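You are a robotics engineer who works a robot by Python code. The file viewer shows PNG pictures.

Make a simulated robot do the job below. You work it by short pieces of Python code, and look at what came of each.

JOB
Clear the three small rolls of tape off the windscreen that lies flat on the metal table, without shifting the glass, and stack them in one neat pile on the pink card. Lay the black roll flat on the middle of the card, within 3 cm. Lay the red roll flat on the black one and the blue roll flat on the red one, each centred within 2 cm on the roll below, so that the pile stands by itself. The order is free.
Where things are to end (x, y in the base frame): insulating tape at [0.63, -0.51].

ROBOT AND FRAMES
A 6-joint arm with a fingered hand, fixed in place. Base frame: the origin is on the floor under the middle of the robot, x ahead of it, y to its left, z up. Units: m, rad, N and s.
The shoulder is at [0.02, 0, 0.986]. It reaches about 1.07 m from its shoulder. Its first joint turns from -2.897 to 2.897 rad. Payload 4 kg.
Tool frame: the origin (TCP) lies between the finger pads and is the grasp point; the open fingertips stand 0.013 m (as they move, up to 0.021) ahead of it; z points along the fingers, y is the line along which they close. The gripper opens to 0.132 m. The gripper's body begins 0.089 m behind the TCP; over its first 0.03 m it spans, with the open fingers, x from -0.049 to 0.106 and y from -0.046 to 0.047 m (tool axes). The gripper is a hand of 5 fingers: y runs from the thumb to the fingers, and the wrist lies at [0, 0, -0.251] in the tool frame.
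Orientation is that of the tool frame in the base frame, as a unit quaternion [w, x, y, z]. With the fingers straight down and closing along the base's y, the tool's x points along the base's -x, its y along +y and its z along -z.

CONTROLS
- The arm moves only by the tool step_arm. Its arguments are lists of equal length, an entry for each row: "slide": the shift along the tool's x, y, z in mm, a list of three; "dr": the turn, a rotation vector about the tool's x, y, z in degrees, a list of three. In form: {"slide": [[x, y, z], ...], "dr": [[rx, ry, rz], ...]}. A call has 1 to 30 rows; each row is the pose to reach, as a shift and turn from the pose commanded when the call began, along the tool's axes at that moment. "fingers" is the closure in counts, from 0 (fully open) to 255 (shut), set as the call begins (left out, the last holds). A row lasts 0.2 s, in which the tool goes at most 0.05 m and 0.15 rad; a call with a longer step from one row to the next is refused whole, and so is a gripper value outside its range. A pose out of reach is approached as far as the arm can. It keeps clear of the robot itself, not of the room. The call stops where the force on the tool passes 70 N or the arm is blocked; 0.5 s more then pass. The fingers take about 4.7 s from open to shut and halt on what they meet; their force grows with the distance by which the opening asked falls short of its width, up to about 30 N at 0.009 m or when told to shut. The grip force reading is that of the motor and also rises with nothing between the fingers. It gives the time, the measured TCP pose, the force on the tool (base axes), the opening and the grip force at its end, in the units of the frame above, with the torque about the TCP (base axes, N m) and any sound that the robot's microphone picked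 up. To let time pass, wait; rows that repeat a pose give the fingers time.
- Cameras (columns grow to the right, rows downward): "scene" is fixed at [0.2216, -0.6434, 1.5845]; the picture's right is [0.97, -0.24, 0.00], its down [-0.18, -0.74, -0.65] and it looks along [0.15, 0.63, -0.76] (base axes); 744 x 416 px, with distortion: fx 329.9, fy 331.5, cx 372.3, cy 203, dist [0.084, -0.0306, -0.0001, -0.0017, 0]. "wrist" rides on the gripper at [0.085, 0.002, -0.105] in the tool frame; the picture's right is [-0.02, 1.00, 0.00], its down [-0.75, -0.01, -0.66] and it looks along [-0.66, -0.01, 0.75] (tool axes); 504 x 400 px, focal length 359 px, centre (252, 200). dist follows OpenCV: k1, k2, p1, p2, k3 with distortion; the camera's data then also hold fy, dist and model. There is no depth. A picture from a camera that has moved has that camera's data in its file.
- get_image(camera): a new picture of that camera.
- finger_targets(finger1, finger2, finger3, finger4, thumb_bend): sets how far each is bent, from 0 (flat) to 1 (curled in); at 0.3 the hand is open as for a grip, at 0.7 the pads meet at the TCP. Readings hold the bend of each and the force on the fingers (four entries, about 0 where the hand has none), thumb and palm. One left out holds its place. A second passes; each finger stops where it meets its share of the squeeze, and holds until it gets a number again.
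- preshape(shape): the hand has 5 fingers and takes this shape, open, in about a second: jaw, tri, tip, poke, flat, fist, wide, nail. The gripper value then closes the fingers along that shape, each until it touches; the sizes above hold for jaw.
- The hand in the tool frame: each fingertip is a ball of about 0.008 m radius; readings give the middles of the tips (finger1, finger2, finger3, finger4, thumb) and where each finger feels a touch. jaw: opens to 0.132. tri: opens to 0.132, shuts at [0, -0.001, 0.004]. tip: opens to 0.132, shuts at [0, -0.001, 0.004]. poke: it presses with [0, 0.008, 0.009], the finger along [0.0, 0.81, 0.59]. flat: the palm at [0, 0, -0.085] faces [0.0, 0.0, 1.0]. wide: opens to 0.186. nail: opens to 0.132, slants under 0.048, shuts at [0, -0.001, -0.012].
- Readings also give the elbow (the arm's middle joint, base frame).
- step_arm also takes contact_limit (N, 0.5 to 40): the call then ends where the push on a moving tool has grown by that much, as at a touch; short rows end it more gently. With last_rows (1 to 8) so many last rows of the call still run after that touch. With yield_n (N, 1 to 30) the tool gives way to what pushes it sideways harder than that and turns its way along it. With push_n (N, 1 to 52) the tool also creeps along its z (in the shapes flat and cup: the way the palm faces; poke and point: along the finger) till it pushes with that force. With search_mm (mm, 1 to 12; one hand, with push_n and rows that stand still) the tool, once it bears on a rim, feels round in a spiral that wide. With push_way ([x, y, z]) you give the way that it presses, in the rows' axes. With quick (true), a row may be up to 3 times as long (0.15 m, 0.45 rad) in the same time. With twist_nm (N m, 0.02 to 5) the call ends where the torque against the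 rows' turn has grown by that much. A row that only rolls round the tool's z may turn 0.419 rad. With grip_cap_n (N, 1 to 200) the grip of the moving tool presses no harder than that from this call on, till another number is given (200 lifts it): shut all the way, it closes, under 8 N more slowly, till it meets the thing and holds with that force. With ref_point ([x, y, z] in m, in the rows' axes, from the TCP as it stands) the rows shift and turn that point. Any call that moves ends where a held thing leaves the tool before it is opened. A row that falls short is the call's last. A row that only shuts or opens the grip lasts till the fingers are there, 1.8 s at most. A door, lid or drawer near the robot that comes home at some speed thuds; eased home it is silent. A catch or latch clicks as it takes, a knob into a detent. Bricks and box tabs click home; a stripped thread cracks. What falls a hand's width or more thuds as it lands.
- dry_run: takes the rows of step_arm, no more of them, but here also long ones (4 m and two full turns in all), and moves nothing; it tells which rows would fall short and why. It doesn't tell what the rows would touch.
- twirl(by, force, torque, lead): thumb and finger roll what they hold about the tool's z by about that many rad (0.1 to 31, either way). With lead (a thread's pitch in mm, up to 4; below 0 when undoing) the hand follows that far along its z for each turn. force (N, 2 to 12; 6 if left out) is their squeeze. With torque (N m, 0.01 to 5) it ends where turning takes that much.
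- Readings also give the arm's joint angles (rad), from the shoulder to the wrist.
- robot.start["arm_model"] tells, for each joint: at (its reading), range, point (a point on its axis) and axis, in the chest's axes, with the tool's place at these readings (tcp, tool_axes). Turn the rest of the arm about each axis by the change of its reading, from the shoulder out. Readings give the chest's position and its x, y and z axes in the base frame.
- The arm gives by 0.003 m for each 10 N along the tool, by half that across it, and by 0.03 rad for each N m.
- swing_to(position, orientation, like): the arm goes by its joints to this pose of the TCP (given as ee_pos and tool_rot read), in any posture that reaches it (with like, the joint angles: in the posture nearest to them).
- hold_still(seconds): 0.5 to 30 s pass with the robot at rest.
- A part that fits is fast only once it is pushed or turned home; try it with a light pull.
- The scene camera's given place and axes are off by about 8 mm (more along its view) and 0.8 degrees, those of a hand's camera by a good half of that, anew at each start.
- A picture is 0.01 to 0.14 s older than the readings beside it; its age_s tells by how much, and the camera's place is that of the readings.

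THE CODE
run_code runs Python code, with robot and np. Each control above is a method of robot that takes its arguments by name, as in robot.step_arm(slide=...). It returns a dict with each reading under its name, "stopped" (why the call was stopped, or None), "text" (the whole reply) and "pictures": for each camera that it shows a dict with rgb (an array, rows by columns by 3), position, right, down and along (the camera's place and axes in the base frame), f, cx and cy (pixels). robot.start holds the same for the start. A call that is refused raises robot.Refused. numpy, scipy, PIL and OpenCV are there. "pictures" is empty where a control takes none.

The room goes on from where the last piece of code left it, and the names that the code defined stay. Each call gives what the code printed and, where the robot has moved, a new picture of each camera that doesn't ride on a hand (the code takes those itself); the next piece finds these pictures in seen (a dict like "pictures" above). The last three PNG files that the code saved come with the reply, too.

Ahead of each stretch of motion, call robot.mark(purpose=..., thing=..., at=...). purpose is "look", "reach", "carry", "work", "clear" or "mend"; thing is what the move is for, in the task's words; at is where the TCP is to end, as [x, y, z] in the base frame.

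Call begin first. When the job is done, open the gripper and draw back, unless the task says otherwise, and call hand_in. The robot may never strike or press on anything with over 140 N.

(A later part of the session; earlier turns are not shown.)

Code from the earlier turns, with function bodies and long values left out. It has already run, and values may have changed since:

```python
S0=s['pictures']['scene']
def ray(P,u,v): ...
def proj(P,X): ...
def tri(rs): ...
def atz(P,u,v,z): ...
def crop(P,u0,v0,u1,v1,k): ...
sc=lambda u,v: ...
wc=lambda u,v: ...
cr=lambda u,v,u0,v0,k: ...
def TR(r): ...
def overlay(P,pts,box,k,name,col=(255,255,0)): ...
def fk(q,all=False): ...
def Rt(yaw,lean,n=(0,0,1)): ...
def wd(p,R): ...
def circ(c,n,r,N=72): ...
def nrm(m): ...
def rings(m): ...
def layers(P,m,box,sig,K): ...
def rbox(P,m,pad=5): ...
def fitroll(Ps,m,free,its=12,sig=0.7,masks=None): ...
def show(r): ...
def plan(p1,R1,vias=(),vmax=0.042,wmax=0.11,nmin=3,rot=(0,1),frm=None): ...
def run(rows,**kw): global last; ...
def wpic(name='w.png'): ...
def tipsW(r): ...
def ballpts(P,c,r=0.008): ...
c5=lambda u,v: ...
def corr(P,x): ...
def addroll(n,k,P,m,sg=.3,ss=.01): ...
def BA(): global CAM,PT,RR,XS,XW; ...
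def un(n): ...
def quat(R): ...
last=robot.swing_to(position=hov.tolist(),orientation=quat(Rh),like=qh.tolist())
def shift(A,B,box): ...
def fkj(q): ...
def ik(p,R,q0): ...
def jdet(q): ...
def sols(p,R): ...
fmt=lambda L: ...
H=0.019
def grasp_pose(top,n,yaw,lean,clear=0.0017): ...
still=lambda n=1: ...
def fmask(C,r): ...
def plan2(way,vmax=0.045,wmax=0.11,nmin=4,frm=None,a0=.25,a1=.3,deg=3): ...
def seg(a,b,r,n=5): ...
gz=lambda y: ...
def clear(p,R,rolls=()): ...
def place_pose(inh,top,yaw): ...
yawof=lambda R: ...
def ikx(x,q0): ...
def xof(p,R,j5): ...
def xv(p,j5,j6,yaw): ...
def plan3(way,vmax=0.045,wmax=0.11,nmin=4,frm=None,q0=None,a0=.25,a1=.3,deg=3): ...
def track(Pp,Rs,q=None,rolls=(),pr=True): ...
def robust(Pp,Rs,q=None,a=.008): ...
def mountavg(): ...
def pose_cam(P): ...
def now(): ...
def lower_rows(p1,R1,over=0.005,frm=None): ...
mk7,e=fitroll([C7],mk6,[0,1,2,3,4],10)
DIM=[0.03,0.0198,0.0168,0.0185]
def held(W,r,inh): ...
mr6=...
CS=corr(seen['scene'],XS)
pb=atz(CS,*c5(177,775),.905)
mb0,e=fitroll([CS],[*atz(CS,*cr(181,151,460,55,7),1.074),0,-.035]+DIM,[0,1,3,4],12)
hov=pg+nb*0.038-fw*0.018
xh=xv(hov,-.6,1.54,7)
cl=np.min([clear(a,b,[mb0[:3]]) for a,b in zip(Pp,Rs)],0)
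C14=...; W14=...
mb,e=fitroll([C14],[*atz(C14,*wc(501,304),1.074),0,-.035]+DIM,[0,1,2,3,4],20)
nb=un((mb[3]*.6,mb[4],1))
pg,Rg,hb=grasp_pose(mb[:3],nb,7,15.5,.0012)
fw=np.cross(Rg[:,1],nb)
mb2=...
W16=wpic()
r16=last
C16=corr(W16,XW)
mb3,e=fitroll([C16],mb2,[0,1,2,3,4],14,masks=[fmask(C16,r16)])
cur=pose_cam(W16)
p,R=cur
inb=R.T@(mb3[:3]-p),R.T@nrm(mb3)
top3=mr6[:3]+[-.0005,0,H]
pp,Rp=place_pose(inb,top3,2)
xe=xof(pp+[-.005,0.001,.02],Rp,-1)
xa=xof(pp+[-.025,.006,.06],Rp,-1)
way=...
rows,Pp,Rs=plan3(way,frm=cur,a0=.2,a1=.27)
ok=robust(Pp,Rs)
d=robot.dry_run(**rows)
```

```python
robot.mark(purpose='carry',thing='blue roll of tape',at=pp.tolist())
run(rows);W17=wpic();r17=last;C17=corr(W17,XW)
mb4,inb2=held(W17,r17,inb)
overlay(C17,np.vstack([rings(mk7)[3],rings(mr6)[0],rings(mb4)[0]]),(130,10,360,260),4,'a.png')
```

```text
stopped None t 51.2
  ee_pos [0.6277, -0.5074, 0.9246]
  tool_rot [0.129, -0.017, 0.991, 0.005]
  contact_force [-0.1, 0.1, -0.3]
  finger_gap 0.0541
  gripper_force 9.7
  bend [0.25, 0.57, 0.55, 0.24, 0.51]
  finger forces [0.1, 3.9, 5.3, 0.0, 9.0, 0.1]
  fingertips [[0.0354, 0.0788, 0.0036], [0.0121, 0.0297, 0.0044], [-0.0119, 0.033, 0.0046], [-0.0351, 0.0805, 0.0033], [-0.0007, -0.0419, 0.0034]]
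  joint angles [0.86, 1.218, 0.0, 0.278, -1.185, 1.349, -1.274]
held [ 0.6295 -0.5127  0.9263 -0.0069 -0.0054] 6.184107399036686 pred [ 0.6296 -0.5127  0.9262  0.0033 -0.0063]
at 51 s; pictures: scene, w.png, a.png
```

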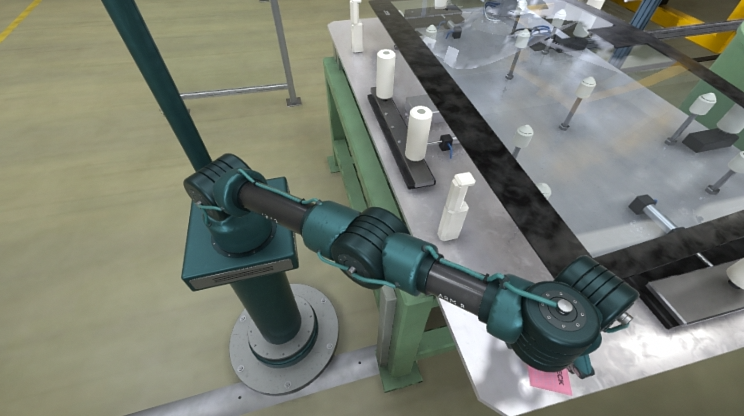

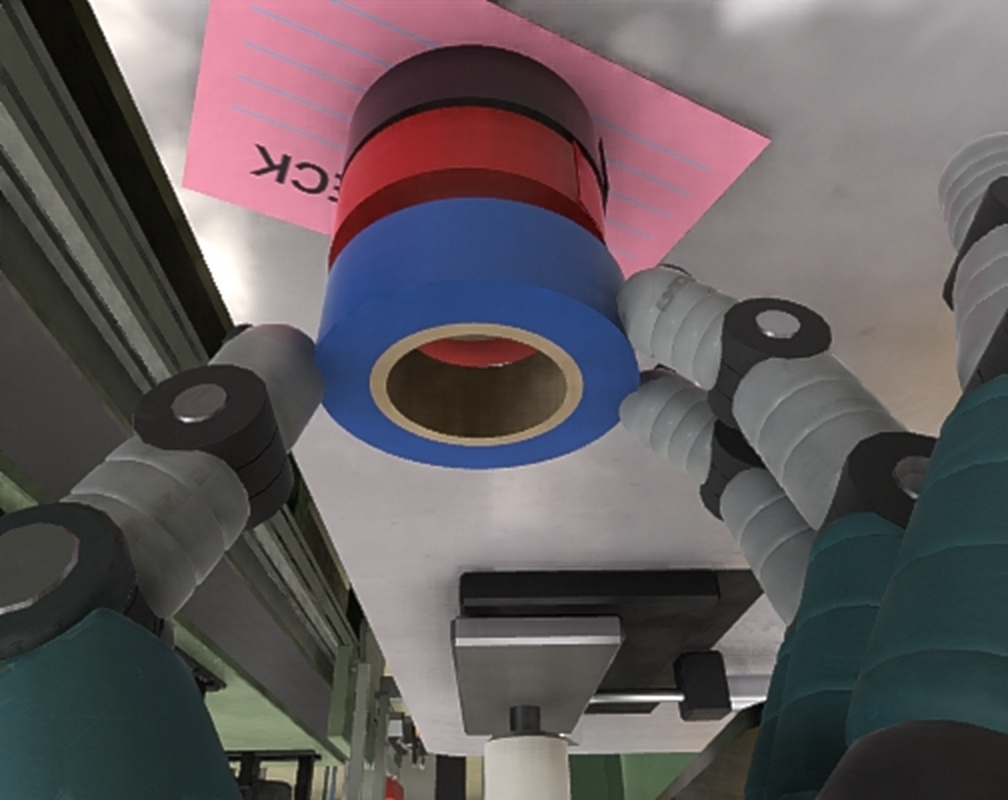

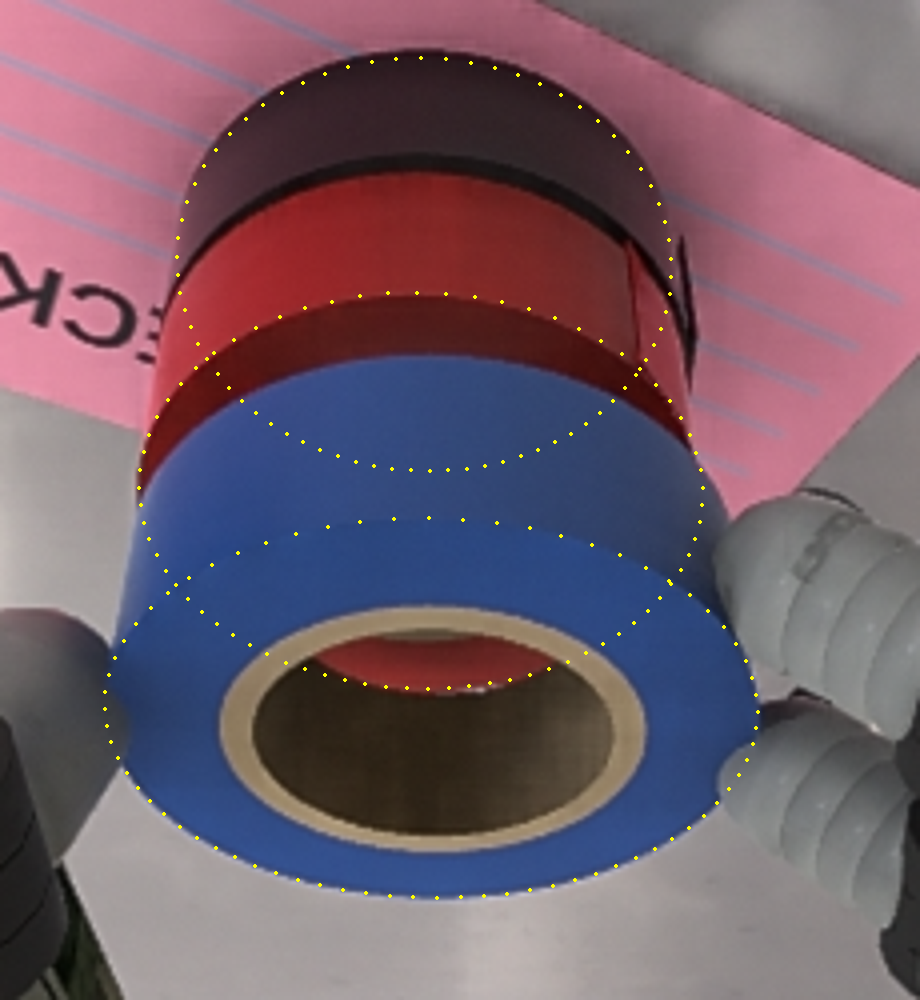

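```python
cur=pose_cam(W17)
pp,Rp=place_pose(inb2,mr6[:3]+[-.001,0,H],2)
rows,Pp,Rs=lower_rows(pp,Rp,frm=cur);print(len(Pp),track(Pp,Rs,pr=False),clear(Pp[-1],Rs[-1]))
assert 'every row' in robot.dry_run(**rows)['text']
robot.mark(purpose='carry',thing='blue roll of tape',at=pp.tolist())
run(rows,contact_limit=2.5)
W18=wpic('a.png');r18=last;mb5,_=held(W18,r18,inb2)
if last['stopped'] and abs(mb5[2]-mr6[2]-H)<.0018:
    robot.mark(purpose='clear',thing='blue roll of tape',at=last['ee_pos'])
    run(still(),fingers=80)
    W19=wpic();r19=last;mb6,_=held(W19,r19,inb2)
```

```text
12 (array([ 0.8569,  1.2666,  0.    ,  0.2192, -1.2011,  1.3601, -1.2531]), np.float64(4.5155392614443785e-07)) [0.025 0.177]
stopped stopped in row 12: the force on the tool changed by as much as was asked; the commanded pose now lies on the row's line, as far along as the tool got t 54.0
  ee_pos [0.6294, -0.5095, 0.9124]
  tool_rot [0.129, -0.017, 0.991, 0.001]
  contact_force [0.0, 0.1, 0.7]
  finger_gap 0.0541
  gripper_force 9.8
  bend [0.25, 0.57, 0.55, 0.24, 0.51]
  finger forces [0.0, 4.0, 5.2, 0.0, 9.2, 0.0]
  fingertips [[0.0354, 0.0788, 0.0036], [0.0121, 0.0297, 0.0044], [-0.0119, 0.033, 0.0046], [-0.0351, 0.0805, 0.0033], [-0.0007, -0.0419, 0.0034]]
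  joint angles [0.857, 1.257, 0.0, 0.225, -1.197, 1.358, -1.258]
held [ 0.633  -0.5142  0.9137 -0.0057  0.0048] 5.604559973099239 pred [ 0.6327 -0.5141  0.9138 -0.0034  0.0027]
stopped None t 56.0
  ee_pos [0.6294, -0.5094, 0.9122]
  tool_rot [0.129, -0.017, 0.991, 0.001]
  contact_force [0.1, 0.3, 1.6]
  finger_gap 0.0921
  gripper_force 0.1
  bend [0.02, 0.43, 0.43, 0.02, 0.42]
  finger forces [0.0, 0.0, 0.0, 0.1, 0.1, 0.0]
  fingertips [[0.0352, 0.0999, -0.0102], [0.012, 0.0529, 0.0055], [-0.0118, 0.0533, 0.0063], [-0.0353, 0.1008, -0.0104], [0.0002, -0.0565, 0.0028]]
  joint angles [0.857, 1.257, 0.0, 0.227, -1.197, 1.358, -1.258]
held [ 0.633  -0.514   0.9136 -0.0061  0.0059] 6.182344208959572 pred [ 0.6327 -0.5141  0.9136 -0.0033  0.002 ]
at 56 s; pictures: scene, a.png, w.png
```

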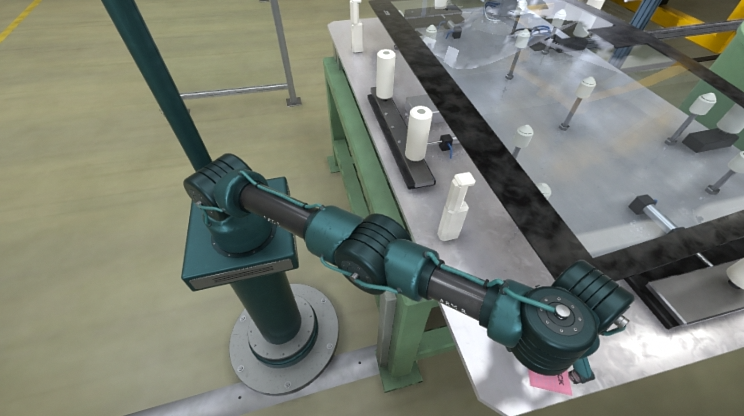

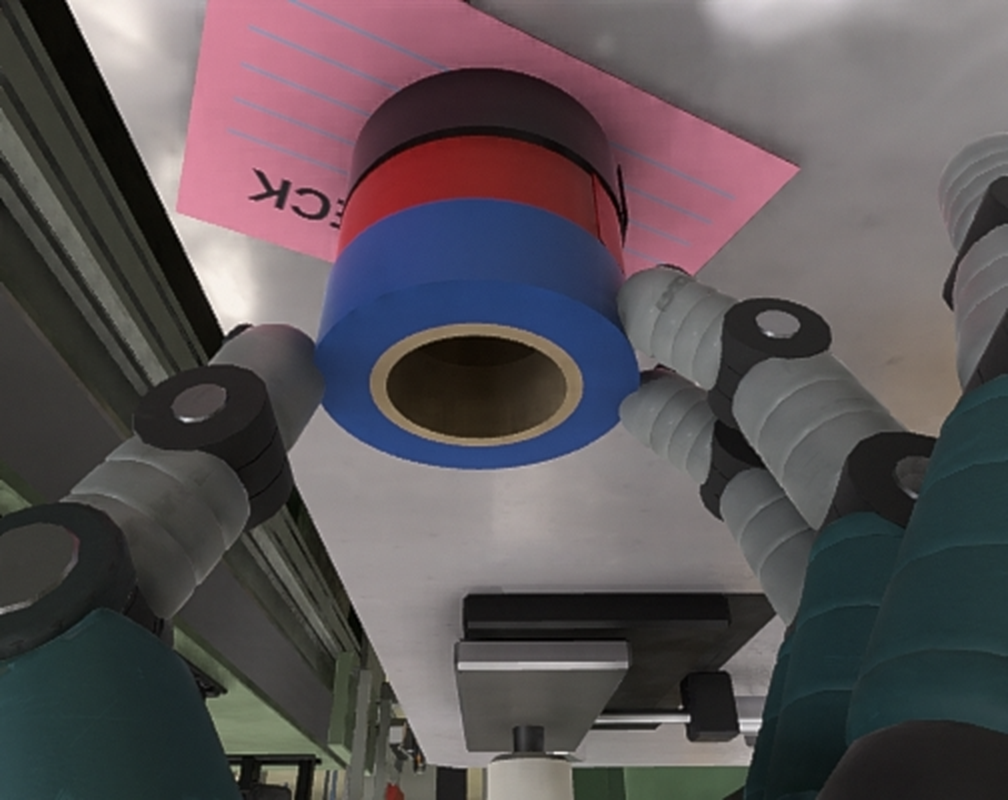

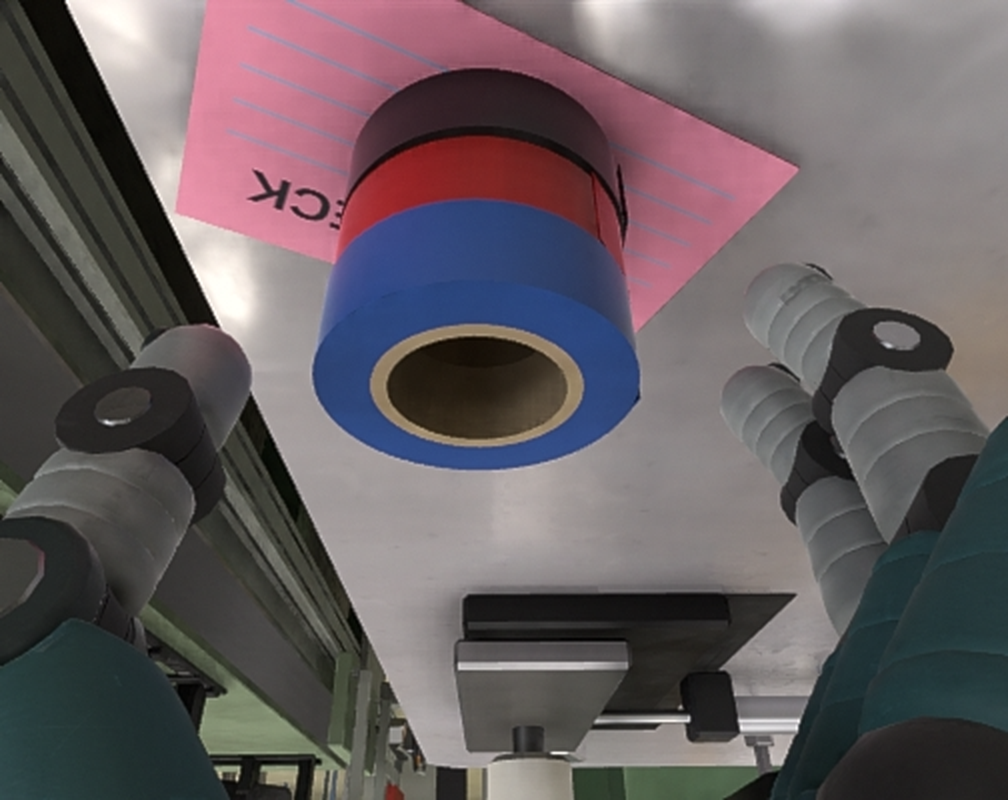

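```python
cur=now();p=cur[0]
end=(.47,-.43,1.12)
way=[xv(p+[-.01,0,.04],-1.22,1.36,2),xv((.575,-.495,1.03),-1.2,1.44,1),xv(end,-1.1,1.53,0)]
rows,Pp,Rs=plan3(way,frm=cur,vmax=.04,a0=.35,a1=.35);q=track(Pp,Rs,rolls=[mb6[:3]]);ok=robust(Pp,Rs);d=robot.dry_run(**rows);print(d['text'])
if ok and 'every row' in d['text']:
    robot.mark(purpose='clear',thing='pile of tape rolls',at=list(end))
    run(rows,fingers=0);W20=wpic();C20=corr(W20,XW)
    mbf,e=fitroll([C20],mb6,[0,1,2,3,4],12);print(mbf,e)
    SF=robot.get_image(camera='scene')['pictures']['scene']
    for n,b in [('glass corner',(560,245,625,300)),('glass far',(600,15,700,75)),('glass edge',(650,215,740,260))]:
        try: print(n,shift(S0,SF,b))
        except Exception as ex: print(n,'hidden')
    crop(SF,400,150,744,416,4).save('a.png')
```

```text
[ 0.63  -0.51   0.911] [14.7  0.3] [ 0.86  1.26  0.23 -1.2   1.36 -1.26] 0.0 0.0229 [0.024 0.177 0.013]
[ 0.628 -0.51   0.918] [14.8  0.2] [ 0.86  1.24  0.24 -1.2   1.36 -1.25] 0.0 0.0226 [0.025 0.177 0.013]
[ 0.62  -0.508  0.939] [14.3  0.1] [ 0.86  1.2   0.29 -1.21  1.37 -1.25] 0.0 0.0214 [0.03  0.174 0.021]
[ 0.605 -0.502  0.968] [12.8  0.1] [ 0.87  1.12  0.38 -1.2   1.39 -1.26] 0.0 0.0192 [0.04  0.167 0.047]
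[ 0.584 -0.493  0.999] [10.8  0.2] [ 0.87  1.03  0.48 -1.19  1.41 -1.27] 0.0 0.0167 [0.065 0.157 0.078]
[ 0.561 -0.482  1.028] [8.8 0.3] [ 0.88  0.94  0.59 -1.18  1.44 -1.28] 0.0 0.0145 [0.095 0.148 0.11 ]
[ 0.537 -0.47   1.056] [6.8 0.4] [ 0.88  0.85  0.69 -1.16  1.47 -1.3 ] 0.0 0.0127 [0.128 0.133 0.143]
[ 0.512 -0.455  1.081] [5.  0.4] [ 0.89  0.77  0.79 -1.14  1.49 -1.33] 0.0 0.0111 [0.16  0.119 0.177]
[ 0.49  -0.442  1.102] [3.5 0.4] [ 0.89  0.69  0.87 -1.12  1.51 -1.35] 0.0 0.0101 [0.188 0.112 0.207]
[ 0.475 -0.433  1.116] [2.7 0.4] [ 0.9   0.64  0.92 -1.1   1.53 -1.36] 0.0 0.0095 [0.207 0.111 0.227]
[ 0.47 -0.43  1.12] [2.4 0.3] [ 0.9   0.63  0.94 -1.1   1.53 -1.37] 0.0 0.0093 [0.212 0.112 0.233]
robust [(-1.02, 0.0), (-1.17, 0.0), (-1.06, 0.0), (-1.14, 0.0)]
every row is in reach
fingertips at the last pose, as now bent (base frame): [[0.434, -0.332, 1.13], [0.458, -0.379, 1.114], [0.482, -0.378, 1.115], [0.504, -0.331, 1.134], [0.47, -0.488, 1.117]]
stopped None t 58.5
  ee_pos [0.4711, -0.4316, 1.1198]
  tool_rot [0.021, -0.003, 1.0, 0.005]
  contact_force [-0.1, -0.1, 0.1]
  finger_gap 0.132
  gripper_force 0.2
  bend [0.02, 0.3, 0.3, 0.01, 0.3]
  finger forces [0.1, 0.0, 0.0, 0.0, 0.1, 0.0]
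  fingertips [[0.0352, 0.0999, -0.0102], [0.0123, 0.0736, 0.0054], [-0.013, 0.0741, 0.0053], [-0.0351, 0.1024, -0.0124], [-0.0003, -0.0763, 0.0034]]
  joint angles [0.895, 0.62, 0.0, 0.958, -1.021, 1.525, -1.45]
[ 0.6325 -0.5144  0.9173 -0.0187  0.0109  0.03    0.0198  0.0168  0.0185] 6.196213613857981
glass corner (0.999, array([-0.0132,  0.0124], dtype=float32))
glass far (0.999, array([0.0102, 0.0022], dtype=float32))
glass edge (0.999, array([-0.0275,  0.0022], dtype=float32))
at 59 s; pictures: scene, w.png, a.png
```

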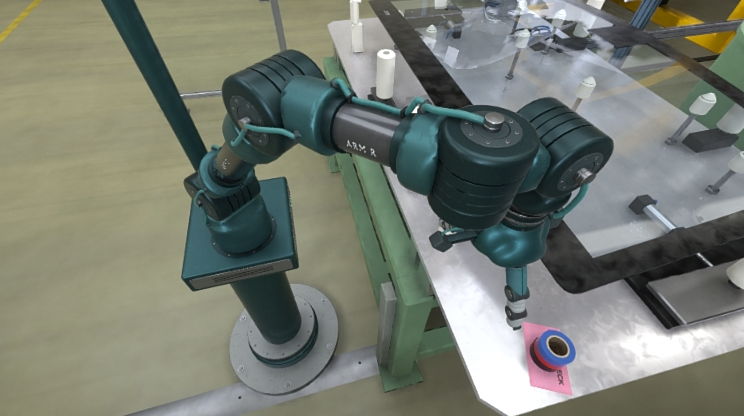

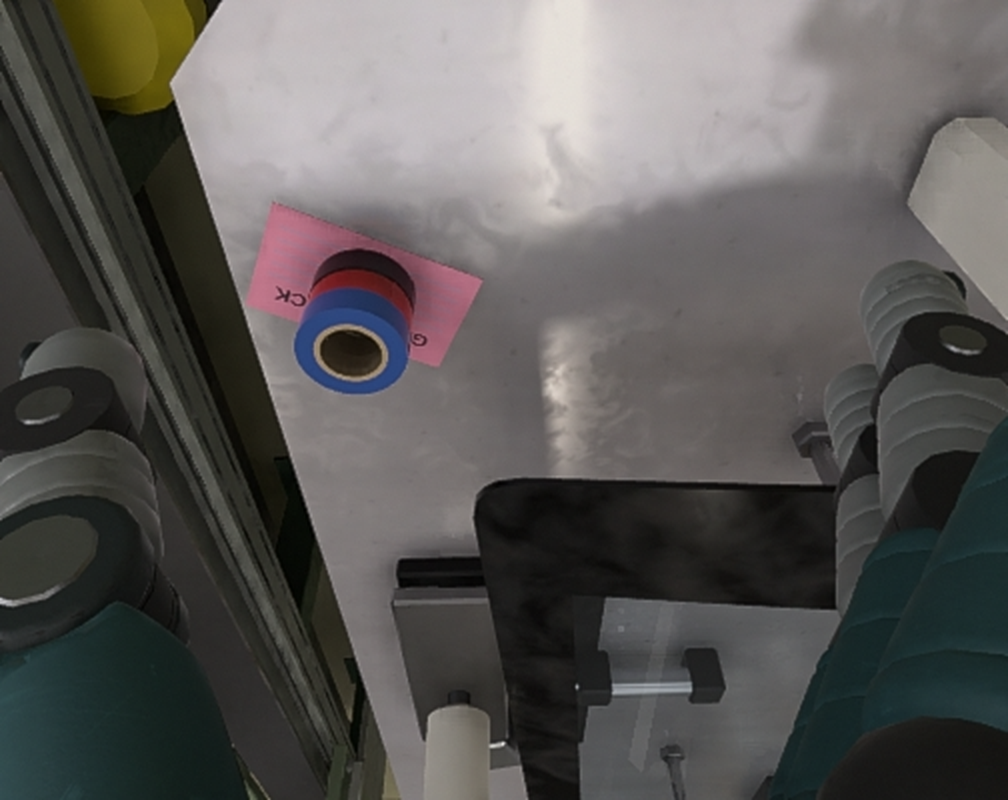

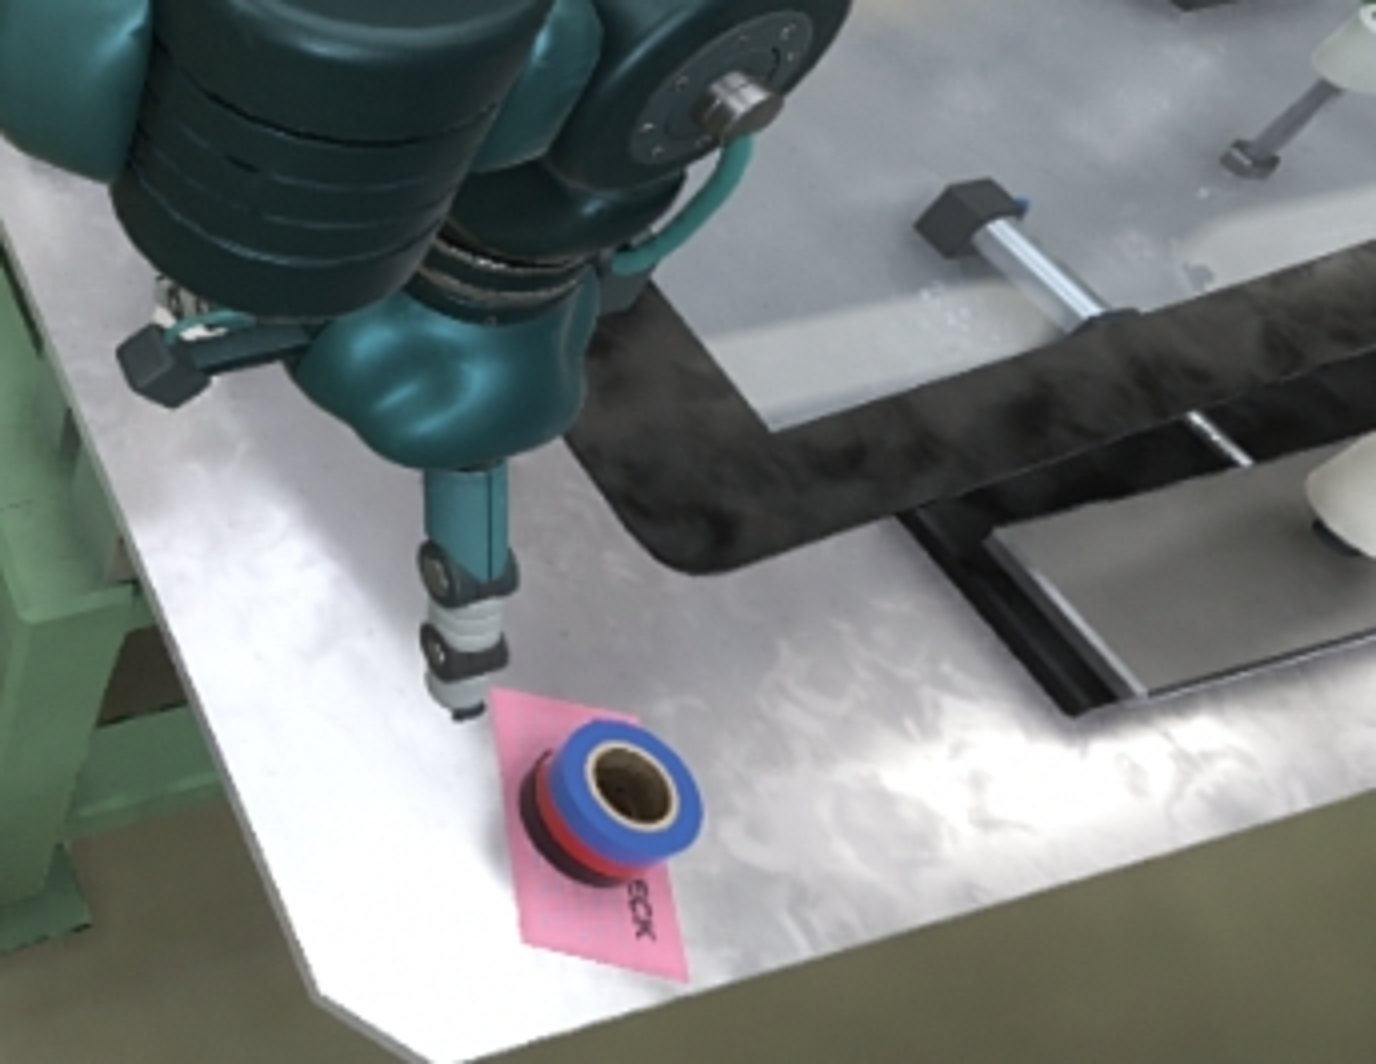

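Request:
hand_in()

```text
Handed in.
```

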